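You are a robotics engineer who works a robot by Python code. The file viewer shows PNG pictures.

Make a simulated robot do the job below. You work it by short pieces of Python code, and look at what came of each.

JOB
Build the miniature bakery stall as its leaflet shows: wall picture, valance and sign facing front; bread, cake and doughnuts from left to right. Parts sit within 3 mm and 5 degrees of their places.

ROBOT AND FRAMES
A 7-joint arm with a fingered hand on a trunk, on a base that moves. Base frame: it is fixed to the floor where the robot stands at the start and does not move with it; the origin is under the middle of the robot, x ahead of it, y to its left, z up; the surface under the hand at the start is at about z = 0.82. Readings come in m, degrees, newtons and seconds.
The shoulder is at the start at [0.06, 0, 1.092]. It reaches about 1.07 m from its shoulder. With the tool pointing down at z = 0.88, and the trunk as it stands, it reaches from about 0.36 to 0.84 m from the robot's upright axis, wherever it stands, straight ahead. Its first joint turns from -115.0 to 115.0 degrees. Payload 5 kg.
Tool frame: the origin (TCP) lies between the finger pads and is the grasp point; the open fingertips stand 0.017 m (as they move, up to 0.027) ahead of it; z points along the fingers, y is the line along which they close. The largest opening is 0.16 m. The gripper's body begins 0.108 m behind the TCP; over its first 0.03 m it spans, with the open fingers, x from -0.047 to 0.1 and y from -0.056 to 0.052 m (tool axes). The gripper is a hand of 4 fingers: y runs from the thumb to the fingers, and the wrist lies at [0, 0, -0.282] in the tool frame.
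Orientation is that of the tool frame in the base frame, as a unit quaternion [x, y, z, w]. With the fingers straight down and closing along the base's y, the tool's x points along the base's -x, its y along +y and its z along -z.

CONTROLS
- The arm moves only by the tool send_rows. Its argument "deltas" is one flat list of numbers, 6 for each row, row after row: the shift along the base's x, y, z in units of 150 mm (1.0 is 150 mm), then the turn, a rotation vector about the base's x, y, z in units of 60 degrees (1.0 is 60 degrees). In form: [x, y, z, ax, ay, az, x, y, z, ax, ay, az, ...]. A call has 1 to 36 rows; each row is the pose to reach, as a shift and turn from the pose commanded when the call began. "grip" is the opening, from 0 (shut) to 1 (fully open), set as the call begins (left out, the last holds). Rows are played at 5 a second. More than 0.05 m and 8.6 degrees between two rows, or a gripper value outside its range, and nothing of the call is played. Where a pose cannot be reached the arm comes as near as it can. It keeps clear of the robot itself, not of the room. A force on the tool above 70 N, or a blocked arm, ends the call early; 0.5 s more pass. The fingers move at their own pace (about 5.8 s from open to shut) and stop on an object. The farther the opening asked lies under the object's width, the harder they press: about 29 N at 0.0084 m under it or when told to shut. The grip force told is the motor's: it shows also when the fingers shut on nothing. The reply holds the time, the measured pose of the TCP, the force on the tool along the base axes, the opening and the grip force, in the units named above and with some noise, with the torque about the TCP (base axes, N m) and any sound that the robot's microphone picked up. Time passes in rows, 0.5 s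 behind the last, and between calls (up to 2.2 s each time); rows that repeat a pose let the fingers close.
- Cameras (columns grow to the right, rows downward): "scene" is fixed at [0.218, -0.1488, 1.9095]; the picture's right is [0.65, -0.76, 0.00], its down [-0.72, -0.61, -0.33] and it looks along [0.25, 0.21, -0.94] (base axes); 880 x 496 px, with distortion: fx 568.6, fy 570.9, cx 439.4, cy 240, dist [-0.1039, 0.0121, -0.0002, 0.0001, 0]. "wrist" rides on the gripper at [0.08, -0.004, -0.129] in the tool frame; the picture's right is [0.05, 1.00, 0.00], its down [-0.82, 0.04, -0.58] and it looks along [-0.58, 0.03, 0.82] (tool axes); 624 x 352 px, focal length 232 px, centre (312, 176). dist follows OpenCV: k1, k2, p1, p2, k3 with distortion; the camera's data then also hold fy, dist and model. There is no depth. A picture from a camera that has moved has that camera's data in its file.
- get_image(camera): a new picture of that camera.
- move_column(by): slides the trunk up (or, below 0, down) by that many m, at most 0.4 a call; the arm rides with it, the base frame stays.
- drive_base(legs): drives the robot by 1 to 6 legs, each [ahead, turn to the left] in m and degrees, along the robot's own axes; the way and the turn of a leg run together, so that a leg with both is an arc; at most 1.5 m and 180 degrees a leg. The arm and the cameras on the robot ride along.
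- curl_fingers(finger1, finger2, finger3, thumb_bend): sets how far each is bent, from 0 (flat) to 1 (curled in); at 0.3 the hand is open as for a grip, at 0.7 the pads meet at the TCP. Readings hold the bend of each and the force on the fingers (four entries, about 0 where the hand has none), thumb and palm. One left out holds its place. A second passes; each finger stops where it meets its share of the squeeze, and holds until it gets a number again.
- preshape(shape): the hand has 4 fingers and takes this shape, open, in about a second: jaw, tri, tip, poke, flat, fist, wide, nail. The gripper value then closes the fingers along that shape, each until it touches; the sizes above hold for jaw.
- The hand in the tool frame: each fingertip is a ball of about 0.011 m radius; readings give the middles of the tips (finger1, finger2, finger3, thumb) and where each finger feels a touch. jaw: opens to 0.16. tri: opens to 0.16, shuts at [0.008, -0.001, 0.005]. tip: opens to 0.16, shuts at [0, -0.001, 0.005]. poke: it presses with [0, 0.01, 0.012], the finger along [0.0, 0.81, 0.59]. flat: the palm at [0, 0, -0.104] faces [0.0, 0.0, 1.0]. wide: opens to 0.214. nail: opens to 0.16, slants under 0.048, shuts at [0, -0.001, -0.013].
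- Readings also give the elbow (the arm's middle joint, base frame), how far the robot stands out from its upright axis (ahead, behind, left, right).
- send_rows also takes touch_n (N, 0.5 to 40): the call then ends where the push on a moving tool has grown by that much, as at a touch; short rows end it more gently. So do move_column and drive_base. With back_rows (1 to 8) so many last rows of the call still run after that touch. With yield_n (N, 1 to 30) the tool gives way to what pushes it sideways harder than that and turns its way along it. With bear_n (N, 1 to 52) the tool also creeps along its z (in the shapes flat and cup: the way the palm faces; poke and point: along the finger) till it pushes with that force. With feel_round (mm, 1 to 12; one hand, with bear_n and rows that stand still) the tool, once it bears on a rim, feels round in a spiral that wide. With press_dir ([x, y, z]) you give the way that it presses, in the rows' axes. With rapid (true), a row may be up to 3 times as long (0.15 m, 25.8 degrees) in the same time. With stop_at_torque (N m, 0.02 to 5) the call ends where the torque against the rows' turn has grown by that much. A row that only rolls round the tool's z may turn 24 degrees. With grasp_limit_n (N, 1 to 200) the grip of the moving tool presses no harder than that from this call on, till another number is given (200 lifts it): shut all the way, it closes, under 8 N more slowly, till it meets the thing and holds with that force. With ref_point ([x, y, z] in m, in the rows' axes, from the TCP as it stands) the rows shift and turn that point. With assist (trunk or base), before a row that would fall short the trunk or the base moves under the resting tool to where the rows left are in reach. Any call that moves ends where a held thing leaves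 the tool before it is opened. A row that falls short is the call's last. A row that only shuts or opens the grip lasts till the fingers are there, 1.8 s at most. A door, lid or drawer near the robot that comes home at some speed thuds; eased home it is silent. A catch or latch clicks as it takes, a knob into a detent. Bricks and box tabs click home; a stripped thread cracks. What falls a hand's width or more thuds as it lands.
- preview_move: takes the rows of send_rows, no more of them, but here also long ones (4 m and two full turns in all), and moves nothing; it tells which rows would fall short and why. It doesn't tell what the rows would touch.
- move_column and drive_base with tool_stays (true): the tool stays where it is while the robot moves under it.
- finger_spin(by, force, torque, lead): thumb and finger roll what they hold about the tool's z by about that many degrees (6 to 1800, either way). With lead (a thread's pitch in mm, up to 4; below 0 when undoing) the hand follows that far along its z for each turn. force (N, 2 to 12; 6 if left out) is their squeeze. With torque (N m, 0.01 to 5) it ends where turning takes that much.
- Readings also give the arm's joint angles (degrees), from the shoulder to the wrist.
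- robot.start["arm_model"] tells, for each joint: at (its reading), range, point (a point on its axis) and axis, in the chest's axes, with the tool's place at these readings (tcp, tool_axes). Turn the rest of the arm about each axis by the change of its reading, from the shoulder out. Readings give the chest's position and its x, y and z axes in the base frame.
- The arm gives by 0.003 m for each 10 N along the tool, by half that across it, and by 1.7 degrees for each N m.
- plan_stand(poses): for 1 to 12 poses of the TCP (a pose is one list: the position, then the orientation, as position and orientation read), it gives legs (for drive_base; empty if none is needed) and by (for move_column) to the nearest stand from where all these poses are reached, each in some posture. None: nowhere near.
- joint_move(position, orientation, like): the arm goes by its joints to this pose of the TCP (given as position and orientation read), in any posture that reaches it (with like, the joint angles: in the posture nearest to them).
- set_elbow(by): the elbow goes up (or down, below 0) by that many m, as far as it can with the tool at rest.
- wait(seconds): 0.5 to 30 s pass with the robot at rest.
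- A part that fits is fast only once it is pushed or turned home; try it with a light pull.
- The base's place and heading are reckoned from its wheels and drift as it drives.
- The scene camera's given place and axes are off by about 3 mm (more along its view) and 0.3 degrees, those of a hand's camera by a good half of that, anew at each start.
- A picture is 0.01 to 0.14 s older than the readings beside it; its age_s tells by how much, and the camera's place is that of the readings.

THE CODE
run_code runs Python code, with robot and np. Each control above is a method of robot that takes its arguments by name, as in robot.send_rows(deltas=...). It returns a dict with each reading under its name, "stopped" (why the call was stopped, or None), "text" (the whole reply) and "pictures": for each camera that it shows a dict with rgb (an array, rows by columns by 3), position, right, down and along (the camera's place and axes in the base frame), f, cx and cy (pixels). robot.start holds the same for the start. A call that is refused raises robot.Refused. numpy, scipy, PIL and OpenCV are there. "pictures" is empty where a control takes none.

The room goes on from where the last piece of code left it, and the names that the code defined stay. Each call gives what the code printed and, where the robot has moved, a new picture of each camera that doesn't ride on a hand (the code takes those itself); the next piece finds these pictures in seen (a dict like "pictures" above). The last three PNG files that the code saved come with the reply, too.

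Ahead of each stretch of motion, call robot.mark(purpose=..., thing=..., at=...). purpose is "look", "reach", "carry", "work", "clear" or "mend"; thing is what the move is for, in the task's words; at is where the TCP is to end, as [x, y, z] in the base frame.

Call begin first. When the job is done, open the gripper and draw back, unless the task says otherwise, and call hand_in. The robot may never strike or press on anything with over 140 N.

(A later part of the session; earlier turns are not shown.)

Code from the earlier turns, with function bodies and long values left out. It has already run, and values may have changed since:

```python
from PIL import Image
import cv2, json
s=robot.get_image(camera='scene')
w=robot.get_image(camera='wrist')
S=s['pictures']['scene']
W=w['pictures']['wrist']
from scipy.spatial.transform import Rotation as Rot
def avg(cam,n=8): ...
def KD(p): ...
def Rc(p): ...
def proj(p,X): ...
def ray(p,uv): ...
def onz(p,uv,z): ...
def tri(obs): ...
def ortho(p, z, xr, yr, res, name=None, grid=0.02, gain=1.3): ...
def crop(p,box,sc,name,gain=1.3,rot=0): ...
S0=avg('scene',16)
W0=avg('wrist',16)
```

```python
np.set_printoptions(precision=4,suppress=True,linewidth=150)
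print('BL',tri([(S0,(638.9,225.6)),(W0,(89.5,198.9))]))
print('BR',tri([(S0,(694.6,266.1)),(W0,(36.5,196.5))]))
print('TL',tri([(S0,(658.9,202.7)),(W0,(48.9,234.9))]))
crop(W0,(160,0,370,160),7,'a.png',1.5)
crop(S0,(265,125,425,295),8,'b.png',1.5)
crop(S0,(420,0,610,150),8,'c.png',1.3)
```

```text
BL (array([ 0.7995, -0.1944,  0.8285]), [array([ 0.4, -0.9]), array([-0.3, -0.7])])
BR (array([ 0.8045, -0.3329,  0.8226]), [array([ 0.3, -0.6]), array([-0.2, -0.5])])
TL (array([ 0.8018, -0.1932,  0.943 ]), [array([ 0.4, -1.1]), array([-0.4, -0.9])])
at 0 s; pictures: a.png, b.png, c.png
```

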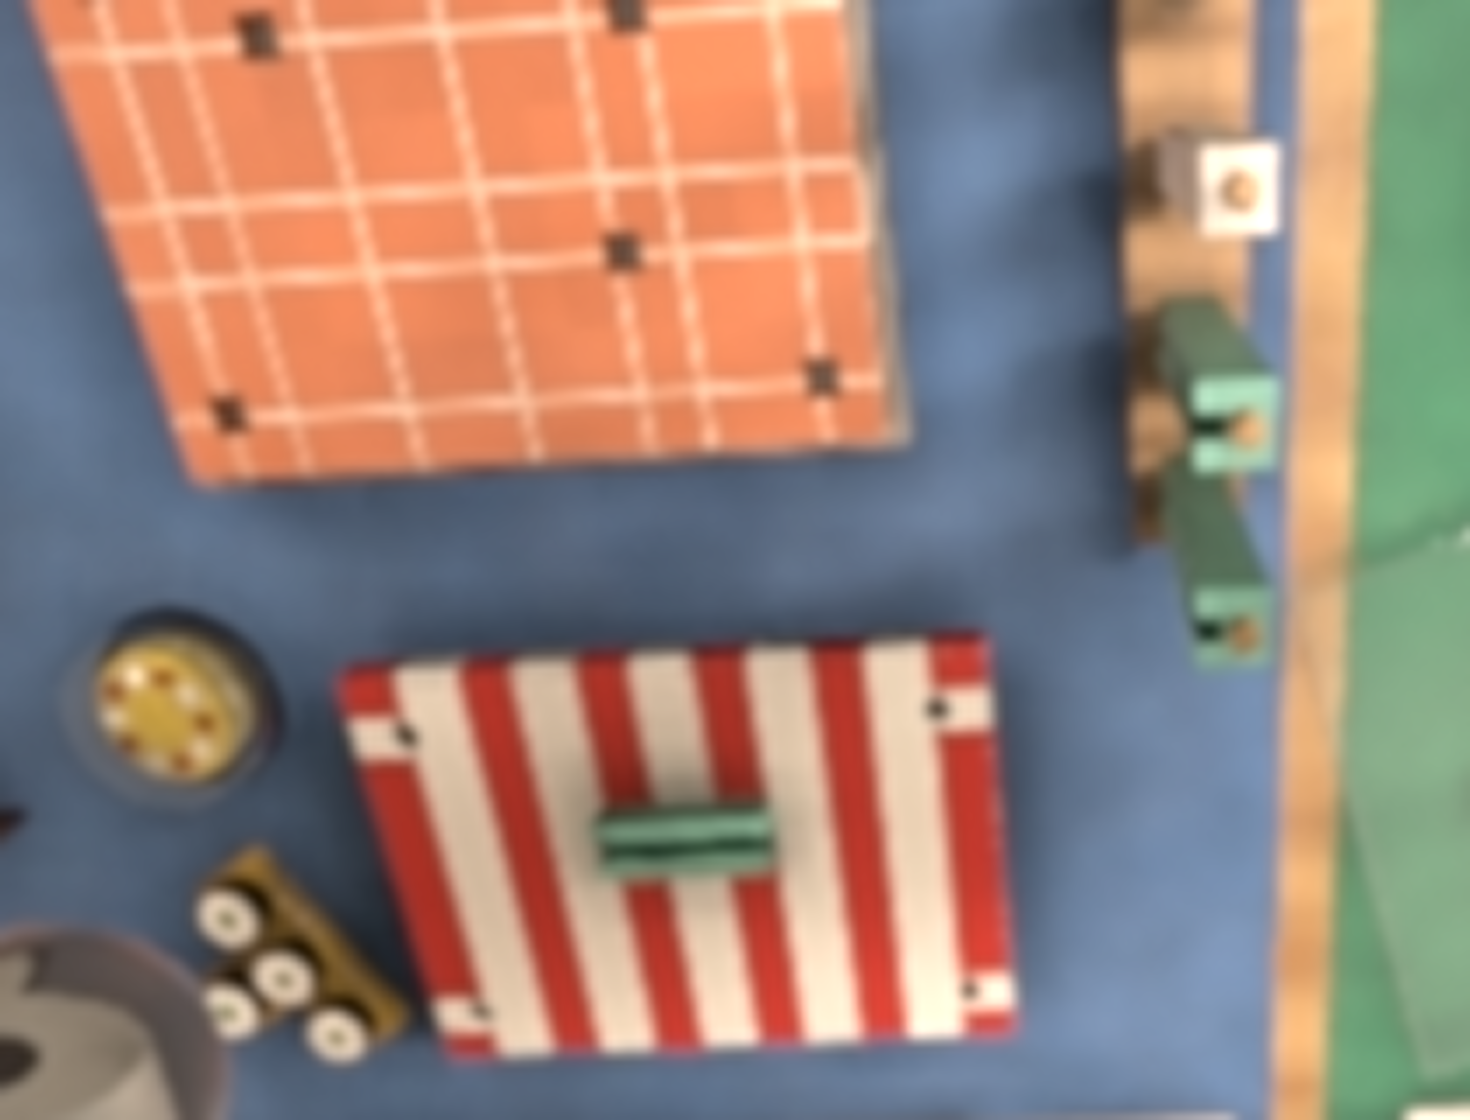

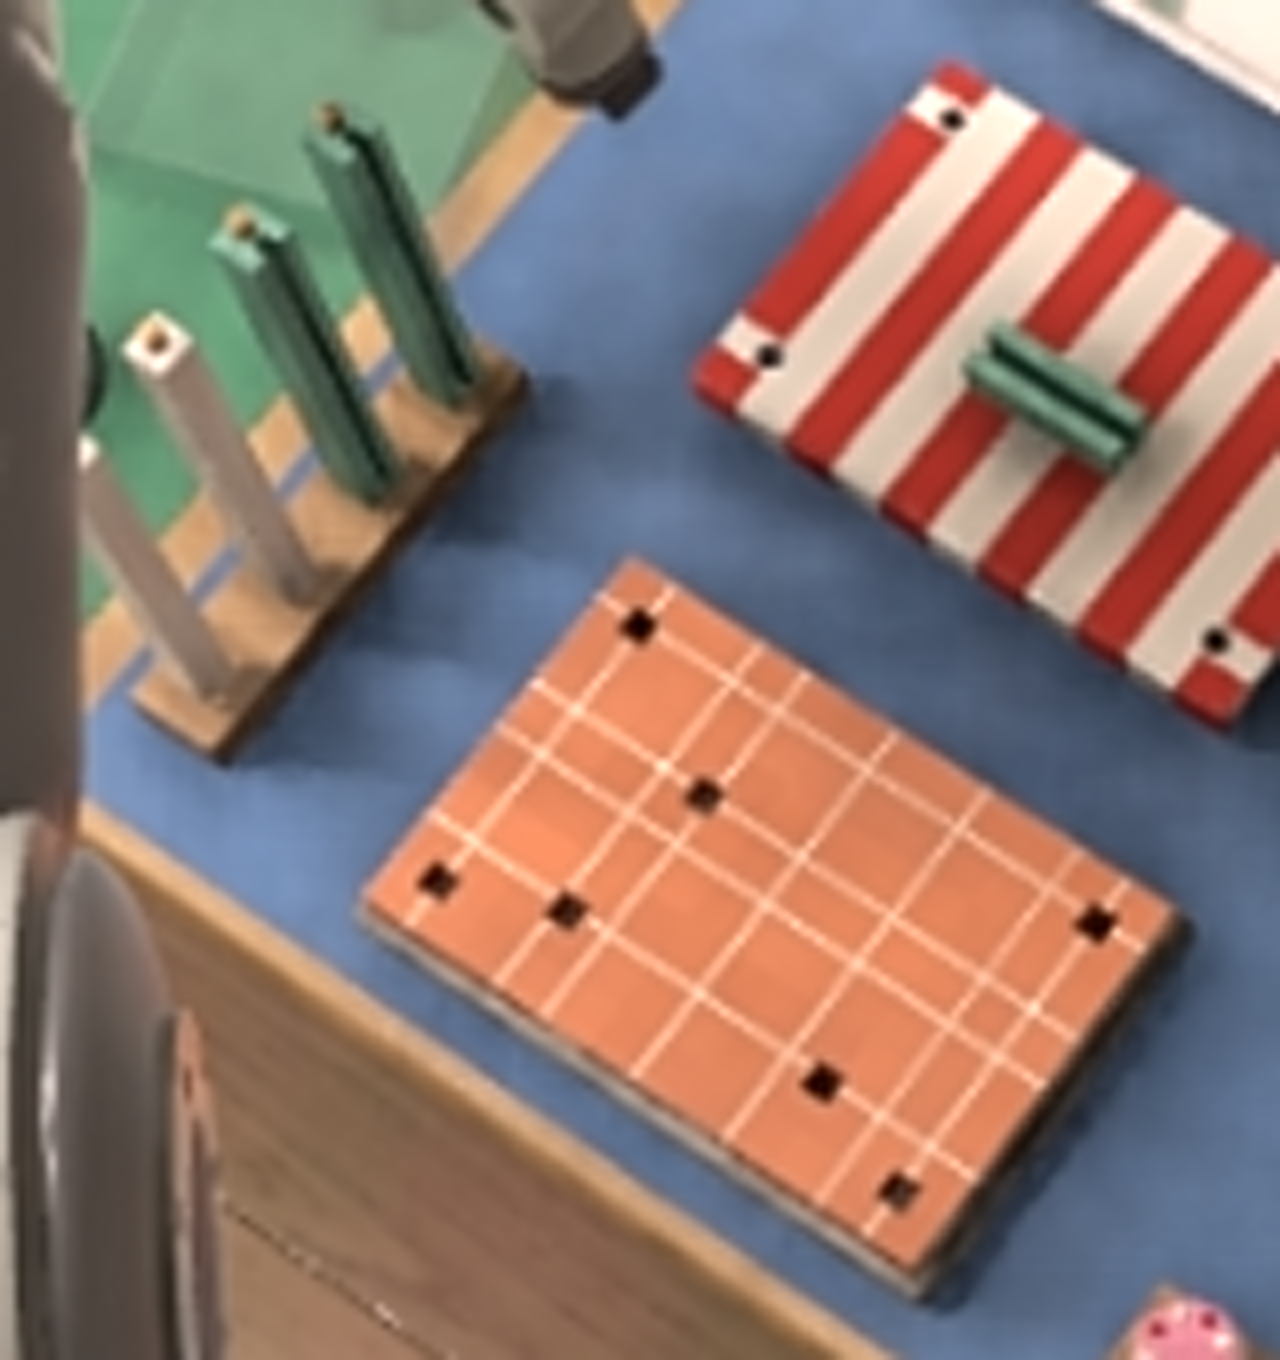

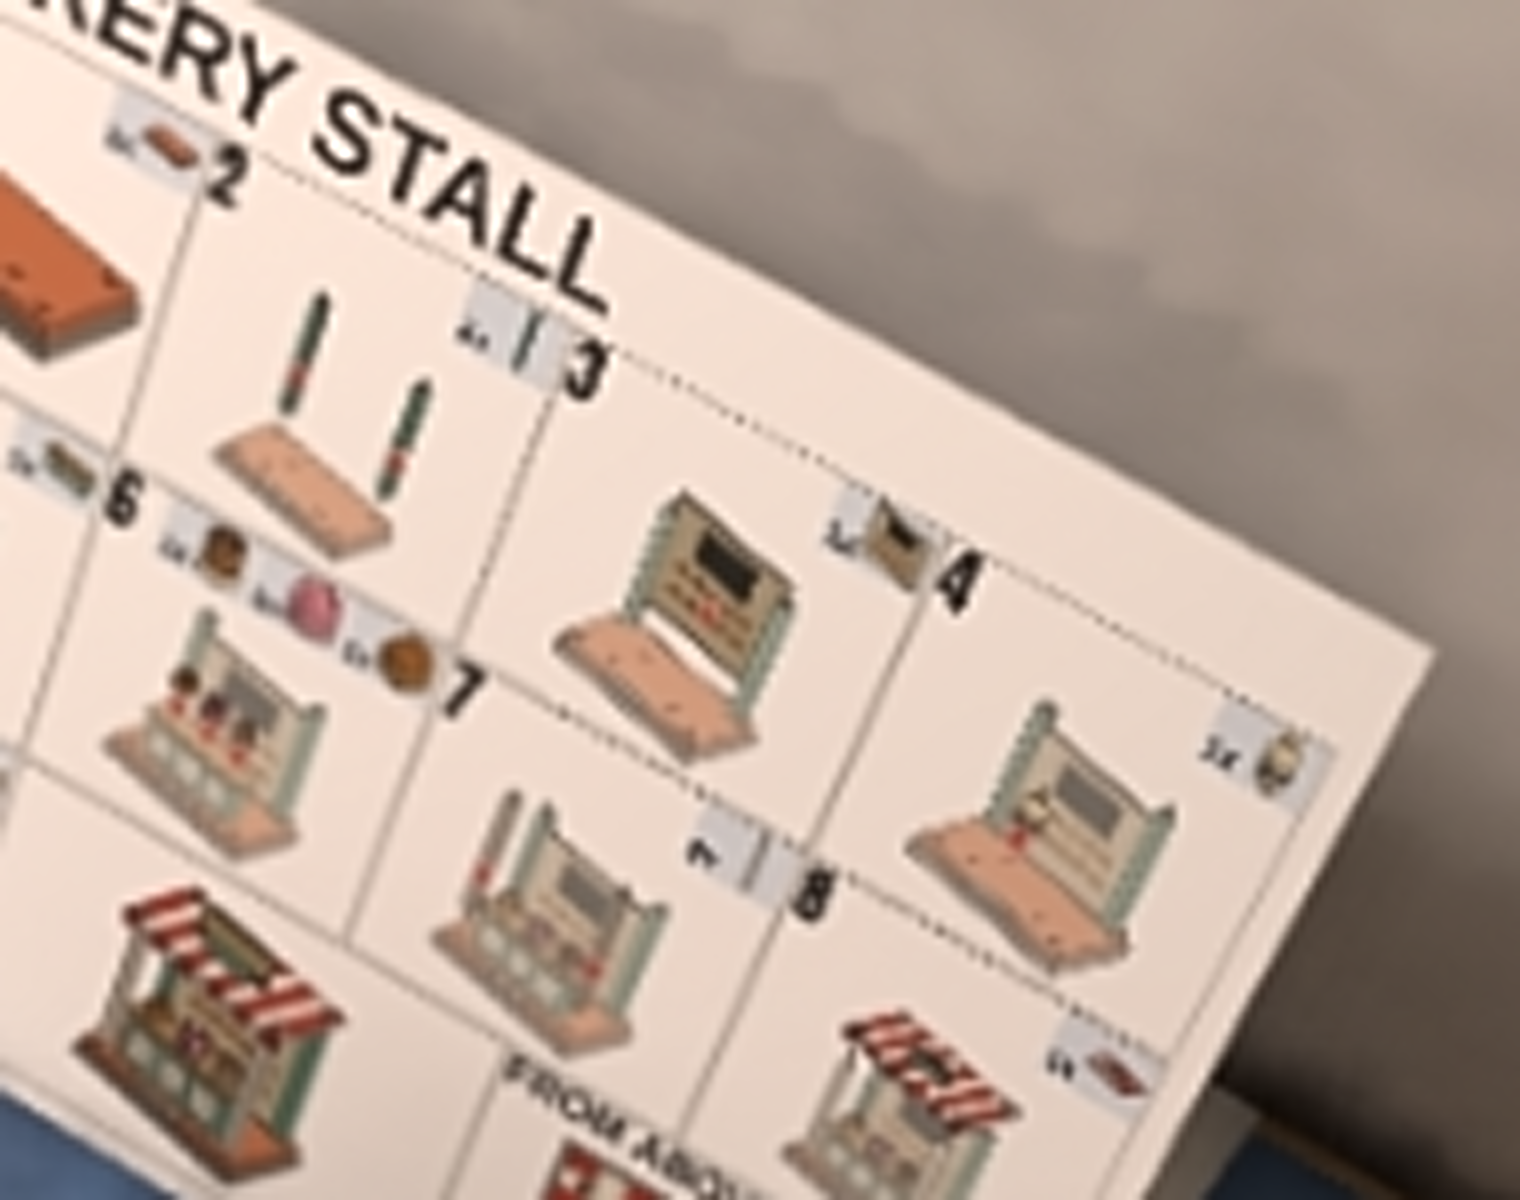

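```python
def c2p(box,sc,pt): return (box[0]+(pt[0]+.5)/sc-.5, box[1]+(pt[1]+.5)/sc-.5)
def blob(p,uv,r=4,ch=0,it=3,frac=0.2):
    a=p.get('rgbf',p['rgb'])[...,ch].astype(float); u,v=uv
    for _ in range(it):
        yy,xx=np.mgrid[max(0,int(v-r-2)):min(a.shape[0],int(v+r+3)),max(0,int(u-r-2)):min(a.shape[1],int(u+r+3))]
        d=np.hypot(xx-u,yy-v); P=a[yy,xx]
        bg=np.median(P[(d>r)&(d<r+2)]); mn=P[d<r].min()
        w=np.clip((bg-P)/(bg-mn)-frac,0,0.6)*(d<=r)
        u=(w*xx).sum()/w.sum(); v=(w*yy).sum()/w.sum()
    return np.array([u,v])
bS=(265,125); bW=(160,0)
F={'hBL':((638,625),(820,378)),'hBR':((1095,922),(228,413)),'hS':((703,796),(622,252)),'hCL':((566,911),(625,13)),'hCR':((821,1083),(255,36)),'hFL':((438,881),None),'hFR':((898,1191),None),
'aBL':((952,120),(970,990)),'aFL':((768,355),(937,708)),'aFR':((1216,640),(405,736))}
OBS=[]  # (view name, feature, uv)
VIEWS={'S0':S0,'W0':W0}
for k,(a,b) in F.items():
    r=3 if k[0]=='a' else 4
    ua=blob(S0,c2p(bS,8,a),r); OBS.append(('S0',k,ua))
    if b:
        ub=blob(W0,c2p(bW,7,b),r)
        if k!='hCL': OBS.append(('W0',k,ub))
        print(k,ua,ub,tri([(S0,ua),(W0,ub)]))
for k,a,b in [('g1',(330,113),(1245,636)),('g2',(239,219),(1247,428)),('w1',(155,338),(1240,190))]:
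    print(k,tri([(S0,c2p(bS,8,a)),(W0,c2p(bW,7,b))]))
ps=[robot.get_image(camera='wrist') for i in range(5)]
for q in ps: print(q['pictures']['wrist']['position'],q['pictures']['wrist']['along'],q['text'])
```

```text
hBL [344.3762 202.8165] [277.0076  53.4365] (array([0.4415, 0.2952, 0.8394]), [array([ 0.9, -0.8]), array([ 0.1, -1.7])])
hBR [401.5703 239.9773] [192.3097  58.709 ] (array([0.4569, 0.1518, 0.8419]), [array([ 0.8, -0.9]), array([-0.2, -1.5])])
hS [352.502  224.0055] [248.4909  35.5164] (array([0.4182, 0.2502, 0.8402]), [array([ 0.9, -0.7]), array([ 0.1, -1.6])])
hCL [335.3878 238.4334] [248.9672   1.6851] (array([0.3739, 0.2554, 0.8388]), [array([ 1.1, -0.7]), array([ 0.2, -2. ])])
hCR [367.3395 259.8842] [196.306    4.6848] (array([0.3821, 0.1756, 0.8409]), [array([ 0.9, -0.6]), array([-0. , -1.7])])
aBL [383.426  139.7355] [298.0099 140.3787] (array([0.6001, 0.3325, 0.8423]), [array([ 0.4, -1.1]), array([-0.3, -1.2])])
aFL [360.696  169.1291] [293.4337 100.6835] (array([0.5193, 0.3228, 0.839 ]), [array([ 0.8, -1.1]), array([-0.1, -1.6])])
aFR [416.557  204.6611] [217.4855 104.4963] (array([0.5337, 0.1797, 0.8413]), [array([ 0.7, -1. ]), array([-0.2, -1.3])])
g1 (array([0.4617, 0.3875, 0.9713]), [array([ 0.9, -1.2]), array([ 0.1, -2.3])])
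g2 (array([0.428 , 0.3845, 0.9693]), [array([ 1. , -0.8]), array([ 0.5, -2.1])])
w1 (array([0.3943, 0.3802, 0.9637]), [array([ 1. , -0.5]), array([ 0.7, -2. ])])
[0.3839 0.3506 1.2788] [ 0.5759  0.0303 -0.8169] taken
[0.3839 0.3506 1.2788] [ 0.5759  0.0303 -0.8169] taken
[0.3839 0.3506 1.2788] [ 0.5759  0.0303 -0.8169] taken
[0.3839 0.3506 1.2788] [ 0.5759  0.0303 -0.8169] taken
[0.3839 0.3506 1.2788] [ 0.5759  0.0303 -0.8169] taken
at 0 s; pictures: none, as the robot has not moved
```

```python
R0=Rot.from_quat([0,1,0,0])
def Ryaw(psi,tx=0,ty=0):
    return Rot.from_euler('z',psi,degrees=True)*R0*Rot.from_rotvec(np.radians([tx,ty,0]))
class St: pass
st=St(); st.p=np.array(robot.start['position']); st.R=Rot.from_quat(robot.start['orientation']); st.last=robot.start; st.psi=0.
LOG=[]
def angs(R):
    M=R.as_matrix(); psi=np.degrees(np.arctan2(-M[0,1],M[1,1]))
    e=np.degrees((Ryaw(psi).inv()*R).as_rotvec()); return np.array([psi,e[0],e[1]])
def show(r,extra=()):
    st.last=r; LOG.append(r)
    print('t',r['t'],'stop',r['stopped'],'pos',np.array(r['position']),'ang',np.round(angs(Rot.from_quat(r['orientation'])),2),'F',r['force'],'T',r['wrist_torque'],'w',r['gripper_width'],'ff',r['finger_force'])
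    print('   q',r['joint angles'],'elbow',r['elbow'],'fingerF',r['finger forces'])
    for k in extra: print('  ',k,r.get(k))
def mkrows(wps,v=0.2,w=35,blend=0.03,hold=0):
    # wps: list of (pos,Rot); consecutive turns must be <180 deg
    P=[st.p]+[np.array(a,float) for a,b in wps]; Rs=[st.R]+[b for a,b in wps]
    dt=0.01; pts=[P[0]]; qs=[Rs[0].as_quat()]
    for i in range(len(P)-1):
        rv=(Rs[i+1]*Rs[i].inv()).as_rotvec(); vi=v[i] if hasattr(v,'__len__') else v
        T=max(np.linalg.norm(P[i+1]-P[i])/vi,np.degrees(np.linalg.norm(rv))/w,0.05); n=int(np.ceil(T/dt))
        for k in range(1,n+1):
            pts.append(P[i]+(P[i+1]-P[i])*k/n); q=(Rot.from_rotvec(rv*k/n)*Rs[i]).as_quat()
            qs.append(q if q@qs[-1]>0 else -q)
    A=np.c_[np.array(pts),np.array(qs)]; m=max(1,int(blend*1000))
    A=np.r_[np.repeat(A[:1],m,0),A,np.repeat(A[-1:],m,0)]
    A=np.array([np.convolve(A[:,j],np.ones(m+1)/(m+1),'valid') for j in range(7)]).T
    n=int(np.ceil((len(A)-1)*dt/0.2)); idx=np.round(np.linspace(0,len(A)-1,n+1)).astype(int)[1:]
    out=[(A[i,:3],Rot.from_quat(A[i,3:])) for i in idx]
    return out+[out[-1]]*hold
def todel(rows):
    d=[]
    for p,R in rows: d+=list((p-st.p)/0.15)+list(np.degrees((R*st.R.inv()).as_rotvec())/60)
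    return [float(x) for x in d]
def sync(r=None):
    r=r or st.last; st.p=np.array(r['position']); st.R=Rot.from_quat(r['orientation'])
def go(wps,v=0.2,w=35,blend=0.03,hold=0,extra=(),**kw):
    rows=mkrows(wps,v,w,blend,hold)
    while rows:
        part,rows=rows[:36],rows[36:]
        r=robot.send_rows(deltas=todel(part),**kw); kw.pop('grip',None)
        show(r,extra)
        if r['stopped']: sync(r); print(r['text']); return r
        st.p,st.R=part[-1][0].copy(),part[-1][1]
    return r
def prev(wps):
    r=robot.preview_move(deltas=todel([(np.array(a,float),b) for a,b in wps])); print(r['text'])
def snap(name,n=6,cam='wrist'):
    VIEWS[name]=avg(cam,n); VIEWS[name]['tcp']=np.array(st.last['position']); VIEWS[name]['quat']=np.array(st.last['orientation']); VIEWS[name]['cmd']=(st.p.copy(),st.R)
    return VIEWS[name]
a=robot.get_image(camera='wrist')['pictures']['wrist']['rgb'].astype(float); print('noise',np.std(a-W0['rgbf']))
tgt=[0.461,0.385,1.005]
prev([(tgt,Ryaw(6.2))])
robot.mark(purpose='reach',thing='left back post (green)',at=[0.461,0.385,0.935])
r=robot.preshape(shape='tip'); show(r,['fingertips','bend'])
r=go([(tgt,Ryaw(6.2))],v=0.08,grip=0.05/0.16,extra=['fingertips','bend'])
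print(r['text'])
p=snap('W1'); crop(p,(0,0,624,352),2.5,'a.png')
```

```text
noise 2.4063194339520972
every row is in reach
fingertips at the last pose, as now bent (base frame): [[0.421, 0.471, 0.999], [0.451, 0.474, 0.999], [0.481, 0.477, 0.999], [0.47, 0.293, 1.002]]
t 0.9 stop None pos [0.4658 0.3562 1.1489] ang [0.11 0.   0.  ] F [0.1, -0.3, 0.7] T [0.03, 0.0, -0.01] w 0.1598 ff 0.1
   q [-18.5, 17.7, 29.4, 82.9, -38.5, 97.9, -71.8] elbow [0.198, 0.0669, 1.4514] fingerF [0.0, 0.1, 0.0, 0.1, 0.0, 0.0]
   fingertips [[0.0296, 0.1241, -0.0141], [-0.0002, 0.0899, 0.0069], [-0.0293, 0.1242, -0.0142], [0.0006, -0.0937, 0.0035]]
   bend [0.02, 0.3, 0.02, 0.25]
t 3.6 stop None pos [0.4604 0.3845 1.0055] ang [ 5.96 -0.11 -0.01] F [0.5, 0.8, 0.5] T [-0.03, 0.0, -0.01] w 0.0468 ff 0.0
   q [-20.7, 25.6, 30.0, 94.3, -34.8, 75.0, -62.6] elbow [0.2384, 0.0901, 1.427] fingerF [0.0, 0.1, 0.1, 0.1, 0.0, 0.1]
   fingertips [[0.0293, 0.1235, -0.0126], [-0.0004, 0.0307, 0.0056], [-0.0305, 0.1221, -0.0126], [-0.0007, -0.0355, 0.0027]]
   bend [0.02, 0.6, 0.02, 0.58]
t: 3.6
position: [0.4604, 0.3845, 1.0055]
orientation: [-0.052, 0.999, 0.001, 0.0]
force: [0.5, 0.8, 0.5]
wrist_torque: [-0.03, 0.0, -0.01]
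gripper_width: 0.0468
finger_force: 0.0
shape: tip
bend: [0.02, 0.6, 0.02, 0.58]
finger forces: [0.0, 0.1, 0.1, 0.1, 0.0, 0.1]
fingertips: [[0.0293, 0.1235, -0.0126], [-0.0004, 0.0307, 0.0056], [-0.0305, 0.1221, -0.0126], [-0.0007, -0.0355, 0.0027]]
joint angles: [-20.7, 25.6, 30.0, 94.3, -34.8, 75.0, -62.6]
elbow: [0.2384, 0.0901, 1.427]
joints allow a turn about the tool's z of: [250.0, -120.0]
trunk travel left (down, up): [-0.701, 0.289]
robot x, y, heading: [0.002, 0.0006, -0.1]
stands out: [0.525, 0.302, 0.526, 0.345]
chest position: [0.0006, 0.0007, 1.0938]
chest axes: [[1.0, 0.0, -0.0001], [0.0, 1.0, -0.0002], [0.0001, 0.0002, 1.0]]
at 4 s; pictures: scene, a.png
```

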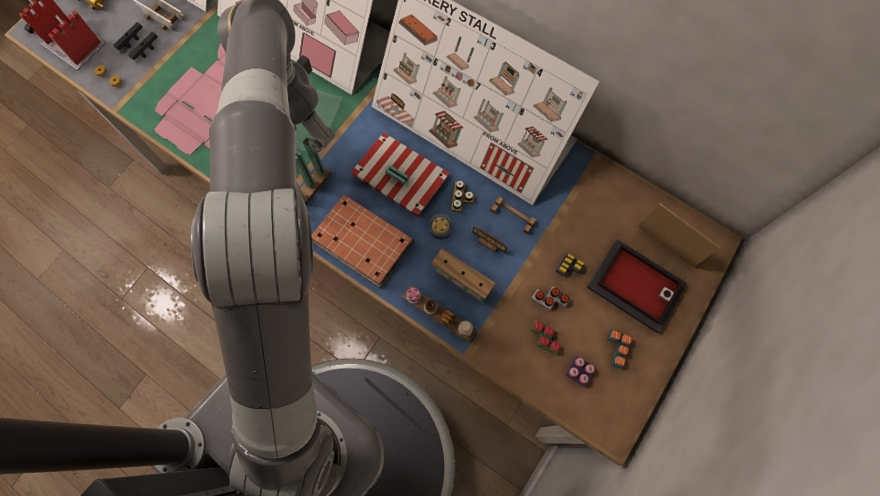

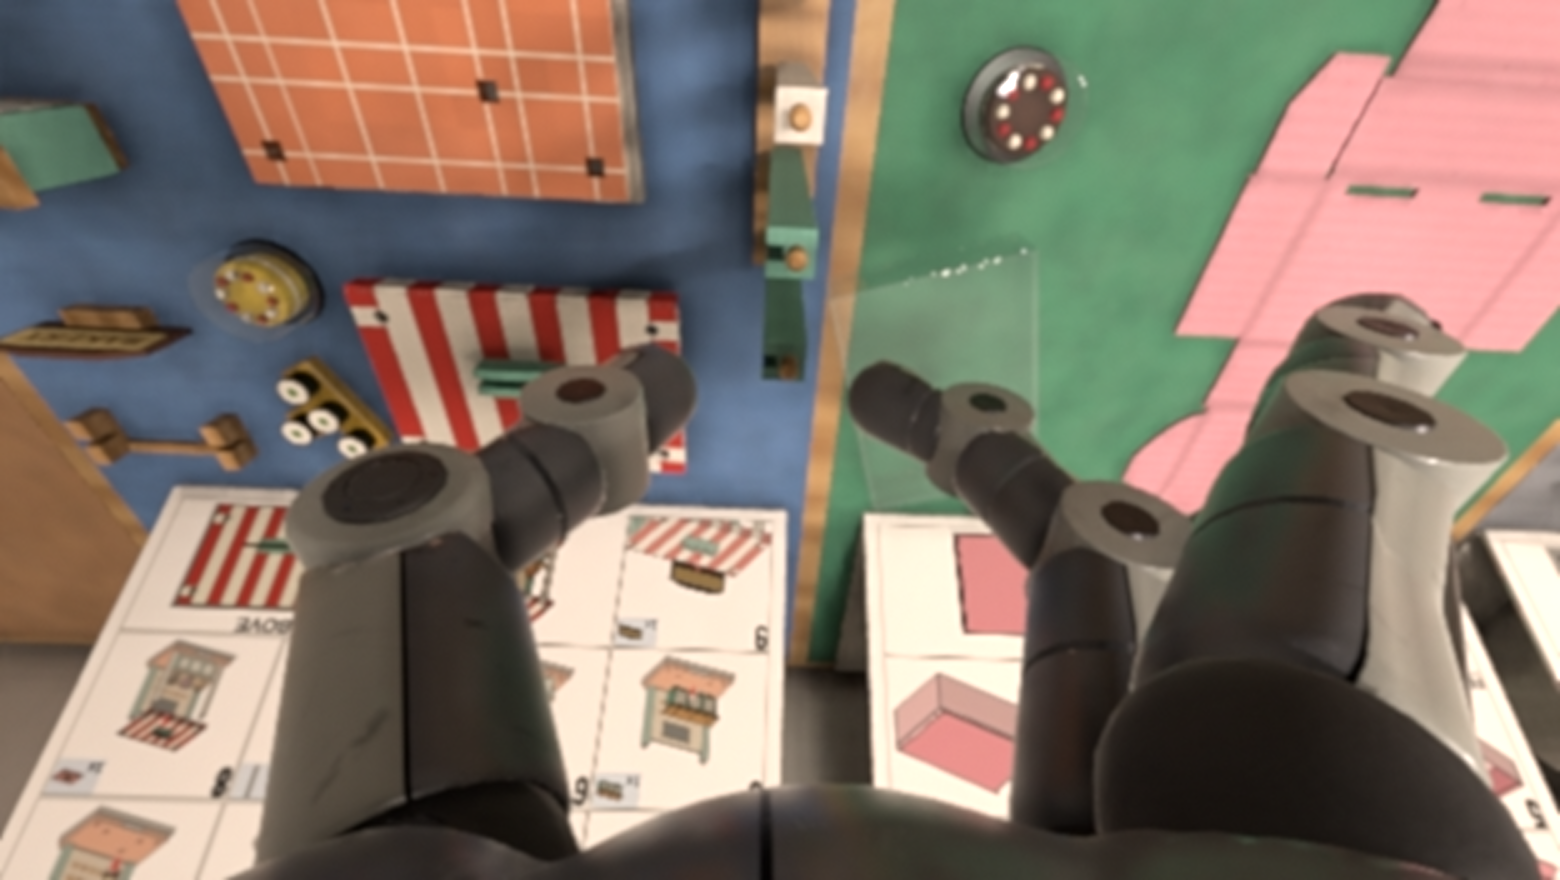

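```python
W1=snap('W1',12); S1=snap('S1',12,'scene')
crop(W1,(285,10,355,165),9,'a.png',1.8)
crop(W0,(305,5,365,105),12,'b.png',1.4)
for k,uv in {'hBL':(595,167),'hBR':(274,151),'hS':(488,91),'aFL':(652,329),'aFR':(382,316),'aBL':(664,454)}.items():
    u=blob(W1,c2p((0,0),2.5,uv),7 if k[0]=='h' else 3.5); OBS.append(('W1',k,u))
    ob=[(VIEWS[v],x) for v,f,x in OBS if f==k and v[0]=='W']
    print(k,u,tri(ob))
```

```text
hBL [237.6265  66.5121] (array([0.4433, 0.2961, 0.8479]), [array([0.1, 0.2]), array([-0.2, -0.3])])
hBR [109.0402  59.857 ] (array([0.4593, 0.1527, 0.8444]), [array([0.1, 0.3]), array([-0.3, -0.5])])
hS [194.665   36.0876] (array([0.4205, 0.251 , 0.8452]), [array([0.1, 0.4]), array([-0.2, -0.6])])
aFL [260.2041 131.544 ] (array([0.5197, 0.3236, 0.8473]), [array([0., 0.]), array([-0.1, -0.1])])
aFR [152.1555 126.2963] (array([0.5363, 0.1803, 0.8423]), [array([0.2, 0.3]), array([-0.3, -0.4])])
aBL [262.5592 178.0766] (array([0.6029, 0.3307, 0.8399]), [array([-1.2, -0.6]), array([1.5, 0.8])])
at 4 s; pictures: a.png, b.png
```

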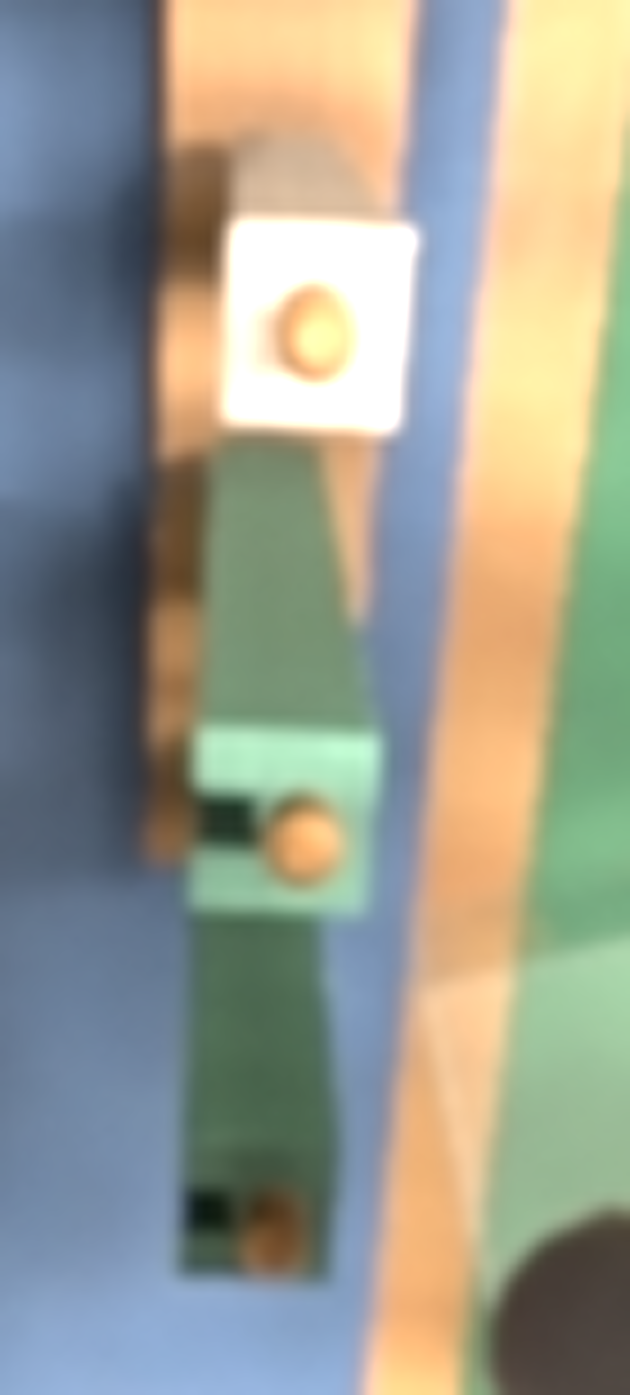

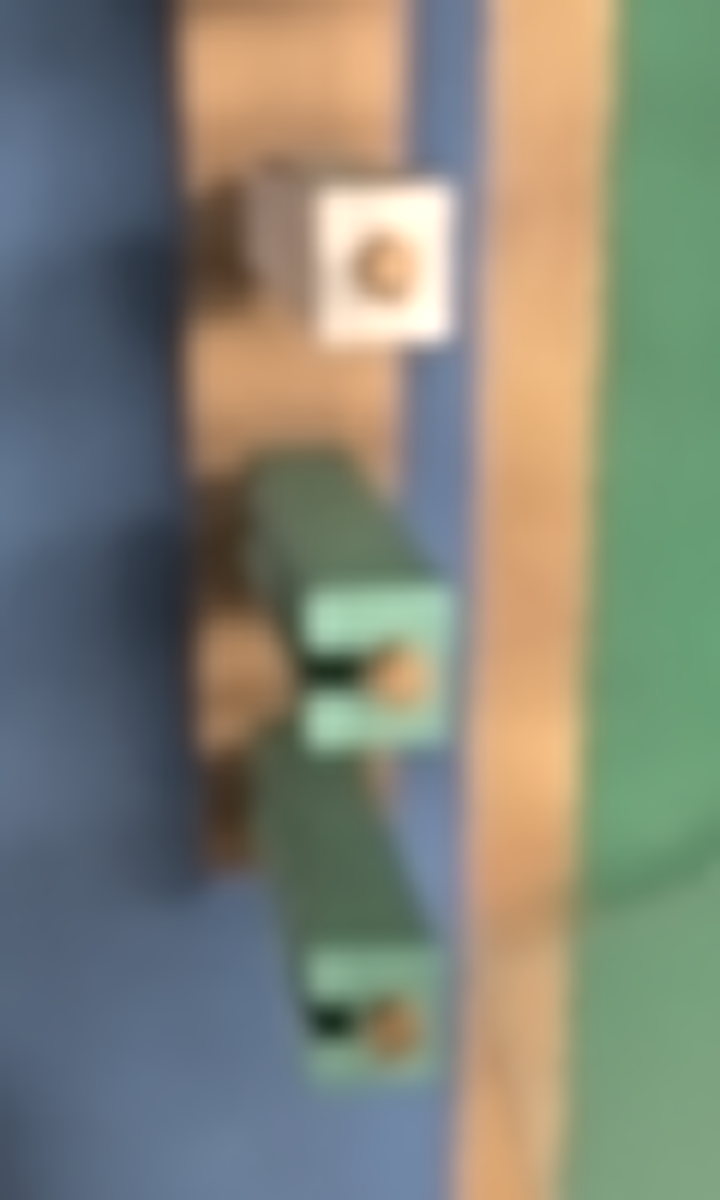

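```python
OBS=[o for o in OBS if not (o[0]=='W1' and o[1]=='aBL')]
C={'w1a':((227,212),(313,182)),'w1b':((421,223),(459,178)),'w1c':((402,437),(450,346)),'w1d':((217,430),(315,349)),
'g2a':((193,725),(302,588)),'g2b':((383,733),(454,583)),'g2c':((366,917),(444,749)),'g2d':((187,911),(303,756)),
'g1c':((330,1281),(435,1084)),'g1d':((179,1276),(308,1089)),'g1b':((341,1140),(443,941)),'g1a':((184,1135),(305,946)),
'pg1':((273,1245),(396,1030)),'pg2':((305,848),(401,675)),'pw1':((316,340),(385,268))}
XX={}
for k,(a,b) in C.items():
    ua=np.array(c2p((285,10),9,a)); ub=np.array(c2p((305,5),12,b))
    OBS+= [('W1',k,ua),('W0',k,ub)]
    X,e=tri([(W1,ua),(W0,ub)]); XX[k]=X; print(k,X,e,onz(W1,ua,0.962 if k[0]!='p' else 0.968))
```

```text
w1a [0.39   0.3709 0.984 ] [array([-0.3, -0.9]), array([0.2, 0.4])] [[0.3917 0.3713 0.962 ]]
w1b [0.3884 0.3821 0.9953] [array([0.1, 0.1]), array([-0.1, -0.1])] [[0.3902 0.3849 0.962 ]]
w1c [0.4014 0.3847 0.9795] [array([0.1, 0. ]), array([-0.1, -0. ])] [[0.4038 0.3862 0.962 ]]
w1d [0.4022 0.3722 0.9842] [array([-0.2, -0.3]), array([0.1, 0.1])] [[0.4055 0.3726 0.962 ]]
g2a [0.422  0.3733 0.9794] [array([-0.3, -0.2]), array([0.2, 0.1])] [[0.4267 0.3739 0.962 ]]
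g2b [0.4208 0.3875 0.9783] [array([0.4, 0.1]), array([-0.2, -0.1])] [[0.425 0.389 0.962]]
g2c [0.4366 0.3893 0.972 ] [array([ 0.1, -0. ]), array([-0., -0.])] [[0.44   0.3905 0.962 ]]
g2d [0.4377 0.3751 0.9736] [array([-0.1, -0. ]), array([0., 0.])] [[0.4418 0.3755 0.962 ]]
g1c [0.47   0.3926 0.9709] [array([0.1, 0. ]), array([-0.1, -0. ])] [[0.4749 0.3937 0.962 ]]
g1d [0.471  0.379  0.9719] [array([-0.1, -0.1]), array([0., 0.])] [[0.4765 0.3797 0.962 ]]
g1b [0.4541 0.3907 0.9759] [array([0.5, 0.1]), array([-0.3, -0. ])] [[0.4605 0.3921 0.962 ]]
g1a [0.4553 0.3771 0.9764] [array([-0.4, -0.2]), array([0.2, 0.1])] [[0.4622 0.3781 0.962 ]]
pg1 [0.4619 0.3862 0.9811] [array([0.5, 0.1]), array([-0.3, -0.1])] [[0.4688 0.3872 0.968 ]]
pg2 [0.4283 0.3828 0.9836] [array([0.3, 0.1]), array([-0.2, -0. ])] [[0.4332 0.3839 0.968 ]]
pw1 [0.3954 0.3772 0.9906] [array([-0.3, -0.3]), array([0.1, 0.1])] [[0.3979 0.3785 0.968 ]]
at 4 s; pictures: none, as the robot has not moved
```

```python
from scipy.optimize import least_squares
from scipy.sparse import lil_matrix
for k,a in [('pg1',(330,113)),('pg2',(239,219)),('pw1',(155,338))]: OBS.append(('S0',k,np.array(c2p(bS,8,a))))
CAL={'he':np.zeros(6),'sc':np.zeros(6),'v':{},'X':{}}
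def corr(p,d):
    q=dict(p); M=Rc(p); U,_,Vt=np.linalg.svd(M); M=U@Vt
    q['position']=p['position']+d[:3]@M; M2=Rot.from_rotvec(d[3:]).as_matrix().T@M
    q['right'],q['down'],q['along']=M2; return q
def V(name,cal=None):
    cal=cal or CAL; p=VIEWS[name]
    if name[0]=='S': return corr(p,cal['sc'])
    q=corr(p,cal['he']+cal['v'].get(name,0)); q['cx']=311.5; q['cy']=175.5; return q
SIG={}  # feature sigma px
CONS=[] # functions X->residual list
def sig(v,f): return SIG.get((v,f),SIG.get(f,0.15 if f[0] in 'ht' else 0.3 if f[0] in 'ac' else 0.5))
def BA(verbose=True):
    from collections import Counter
    cnt=Counter(f for v,f,u in OBS); fs=sorted(f for f in cnt if cnt[f]>=2); ob=[o for o in OBS if o[1] in fs]
    vs=sorted({v for v,f,u in ob if v[0]=='W'}); allv=sorted({v for v,f,u in ob})
    X0=[CAL['X'][f] if f in CAL['X'] else tri([(V(v),u) for v,g,u in ob if g==f])[0] for f in fs]
    x0=np.r_[CAL['he'],CAL['sc'],np.zeros(6*len(vs)),np.ravel(X0)]
    by={v:([fs.index(f) for vv,f,u in ob if vv==v],np.array([u for vv,f,u in ob if vv==v]),np.array([sig(vv,f) for vv,f,u in ob if vv==v])) for v in allv}
    def un(x):
        XA=x[12+6*len(vs):].reshape(-1,3)
        return {'he':x[:6],'sc':x[6:12],'v':{v:x[12+6*i:18+6*i] for i,v in enumerate(vs)},'X':dict(zip(fs,XA)),'XA':XA}
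    def res(x):
        c=un(x); r=[c['he']/np.r_[[.0018]*3,[.003]*3],c['sc']/np.r_[.003,.003,.005,[.0055]*3]]
        for v in vs: r.append(c['v'][v]/np.r_[[.0003]*3,[.0008]*3])
        for v in allv:
            i,u,s=by[v]; r.append(((proj(V(v,c),c['XA'][i])-u)/s[:,None]).ravel())
        for f in CONS: r.append(np.atleast_1d(f(c['X'])))
        return np.concatenate(r)
    s=least_squares(res,x0,loss='soft_l1',f_scale=2,x_scale=1e-3); CAL.update(un(s.x))
    sd=np.sqrt(np.diag(np.linalg.pinv(s.jac.T@s.jac))); CAL['sd']=un(sd)
    print('cost',round(s.cost,1),'n',len(s.fun)-len(x0),'he mm/mrad',np.round(CAL['he']*1e3,1),'+-',np.round(sd[:6]*1e3,1),'sc',np.round(CAL['sc']*1e3,1))
    for f in fs:
        if verbose is True or (verbose and f.startswith(tuple(verbose))): print(f,CAL['X'][f],np.round(CAL['sd']['X'][f]*1e3,1),' '.join('%s:%.1f'%(v,np.linalg.norm(proj(V(v),CAL['X'][f])[0]-u)) for v,g,u in ob if g==f))
def flat(names,s=0.0002):
    def f(X):
        z=np.array([X[n][2] for n in X if n.startswith(names)]); return (z-z.mean())/s if len(z) else np.zeros(0)
    return f
CONS+= [flat(('h','t')),flat(('aF','aB'),0.001),flat(('g1','g2','w1'),0.0005),flat(('pg','pw'),0.0005)]
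BA()
for g in ['g1','g2','w1']: print(g,np.mean([CAL['X'][g+c] for c in 'abcd'],0))
```

```text
cost 9.0 n 60 he mm/mrad [ 0.7 -0.2  0.6 -2.4 -1.1 -0.8] +- [1.7 1.7 1.8 2.4 2.5 2.5] sc [ 0.9 -1.3 -4.1  4.   2.5  2.5]
aBL [0.6062 0.3343 0.8411] [2.4 2.  2.9] S0:0.1 W0:0.1
aFL [0.5239 0.324  0.8411] [2.1 1.9 2.8] S0:0.1 W0:0.1 W1:0.1
aFR [0.5387 0.1808 0.8413] [2.2 2.  2.7] S0:0.1 W0:0.2 W1:0.1
g1a [0.459  0.3787 0.9693] [2.  1.9 2.5] W1:0.3 W0:0.6
g1b [0.4575 0.3924 0.9693] [2.  1.9 2.5] W1:0.2 W0:0.4
g1c [0.4717 0.3939 0.9692] [2.1 1.9 2.5] W1:0.2 W0:0.3
g1d [0.4731 0.3803 0.9692] [2.1 1.9 2.5] W1:0.2 W0:0.2
g2a [0.4251 0.3747 0.9693] [1.9 1.8 2.6] W1:0.2 W0:0.3
g2b [0.4235 0.3893 0.9693] [1.9 1.9 2.6] W1:0.1 W0:0.2
g2c [0.4382 0.3906 0.9692] [1.9 1.9 2.6] W1:0.3 W0:0.4
g2d [0.4398 0.3763 0.9692] [1.9 1.8 2.5] W1:0.1 W0:0.2
hBL [0.4456 0.2963 0.8433] [2.  1.9 2.6] S0:0.1 W0:0.1 W1:0.0
hBR [0.4612 0.153  0.8433] [2.  2.  2.6] S0:0.0 W0:0.0 W1:0.0
hCR [0.3862 0.177  0.8434] [2.  1.9 2.6] S0:0.0 W0:0.0
hS [0.4223 0.2515 0.8433] [1.9 1.8 2.6] S0:0.1 W0:0.0 W1:0.0
pg1 [0.4653 0.3878 0.9752] [2.  1.9 2.5] W1:0.3 W0:0.4 S0:0.2
pg2 [0.4313 0.3845 0.9752] [1.9 1.9 2.5] W1:0.2 W0:0.3 S0:0.2
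pw1 [0.3976 0.3791 0.975 ] [1.8 1.8 2.5] W1:0.1 W0:0.2 S0:0.7
w1a [0.3917 0.3723 0.9693] [1.8 1.8 2.6] W1:0.2 W0:0.3
w1b [0.3903 0.3854 0.9693] [1.8 1.8 2.6] W1:0.2 W0:0.4
w1c [0.4034 0.3866 0.9692] [1.8 1.8 2.6] W1:0.2 W0:0.3
w1d [0.4048 0.3736 0.9693] [1.8 1.8 2.6] W1:0.2 W0:0.4
g1 [0.4653 0.3863 0.9693]
g2 [0.4317 0.3828 0.9692]
w1 [0.3975 0.3795 0.9693]
at 4 s; pictures: none, as the robot has not moved
```

```python
def draw(p,box,sc,name,pts=(),lines=(),circ=(),gain=1.4,rot=0):
    a=p.get('rgbf',p['rgb']).astype(np.float32)[box[1]:box[3],box[0]:box[2]]
    a=np.clip(cv2.resize(a,None,fx=sc,fy=sc,interpolation=cv2.INTER_CUBIC)*gain,0,255).astype(np.uint8)
    T=lambda X:((proj(p,X)-box[:2]+.5)*sc-.5)
    for X in pts:
        u=T(X)[0]; cv2.drawMarker(a,(int(round(u[0])),int(round(u[1]))),(255,0,255),cv2.MARKER_CROSS,12,1)
    for L in lines: cv2.polylines(a,[np.round(T(L)*8).astype(np.int32)],False,(255,255,0),1,cv2.LINE_AA,3)
    for X,r in circ:
        d=X-p['position']; n=np.linalg.norm(d); d/=n; e1=np.cross(d,[1,0.1,0.2]); e1/=np.linalg.norm(e1); e2=np.cross(d,e1); t=np.linspace(0,6.2832,40)
        cv2.polylines(a,[np.round(T(X+r*(np.outer(np.cos(t),e1)+np.outer(np.sin(t),e2)))*8).astype(np.int32)],False,(0,255,255),1,cv2.LINE_AA,3)
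    if rot: a=np.ascontiguousarray(np.rot90(a,rot))
    Image.fromarray(a).save(name)
def tips(r=None):
    r=r or st.last; return np.array(r['position'])+Rot.from_quat(r['orientation']).apply(np.array(r['fingertips']))
def boxl(c,size,R):
    s=np.array(size)/2; P=lambda a,b,d:np.array(c)+R.apply(s*[a,b,d])
    L=[[P(1,1,z),P(1,-1,z),P(-1,-1,z),P(-1,1,z),P(1,1,z)] for z in (1,-1)]
    return L+[[P(a,b,1),P(a,b,-1)] for a in (1,-1) for b in (1,-1)]
Rz=lambda a:Rot.from_euler('z',a,degrees=True)
Rg=Ryaw(6.2); g=np.array([0.4653,0.3863,0.935])+Rg.apply([0,0.0015,0])
r=go([([g[0],g[1],0.985],Rg),(g,Rg)],v=0.06,grip=0.034/0.16,extra=['fingertips'])
snap('W2',10); p=V('W2'); T=tips()
draw(p,(240,70,390,260),6,'a.png',circ=[(T[1],.011),(T[3],.011)],lines=boxl([0.4653,0.3863,0.9693-.063],[.015,.014,.126],Rz(6.2)),gain=2)
crop(p,(0,0,624,352),2.5,'b.png')
```

```text
t 5.5 stop None pos [0.4643 0.3884 0.936 ] ang [ 5.96 -0.12  0.11] F [0.6, 1.0, 0.7] T [0.0, -0.01, 0.02] w 0.0343 ff 0.0
   q [-21.9, 30.9, 28.6, 97.6, -34.9, 65.4, -57.1] elbow [0.2639, 0.1046, 1.4056] fingerF [0.1, 0.0, 0.0, 0.0, 0.1, 0.1]
   fingertips [[0.0294, 0.1159, -0.0072], [0.0002, 0.0266, 0.0066], [-0.0301, 0.1162, -0.0066], [0.0001, -0.03, 0.0036]]
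at 6 s; pictures: scene, a.png, b.png
```

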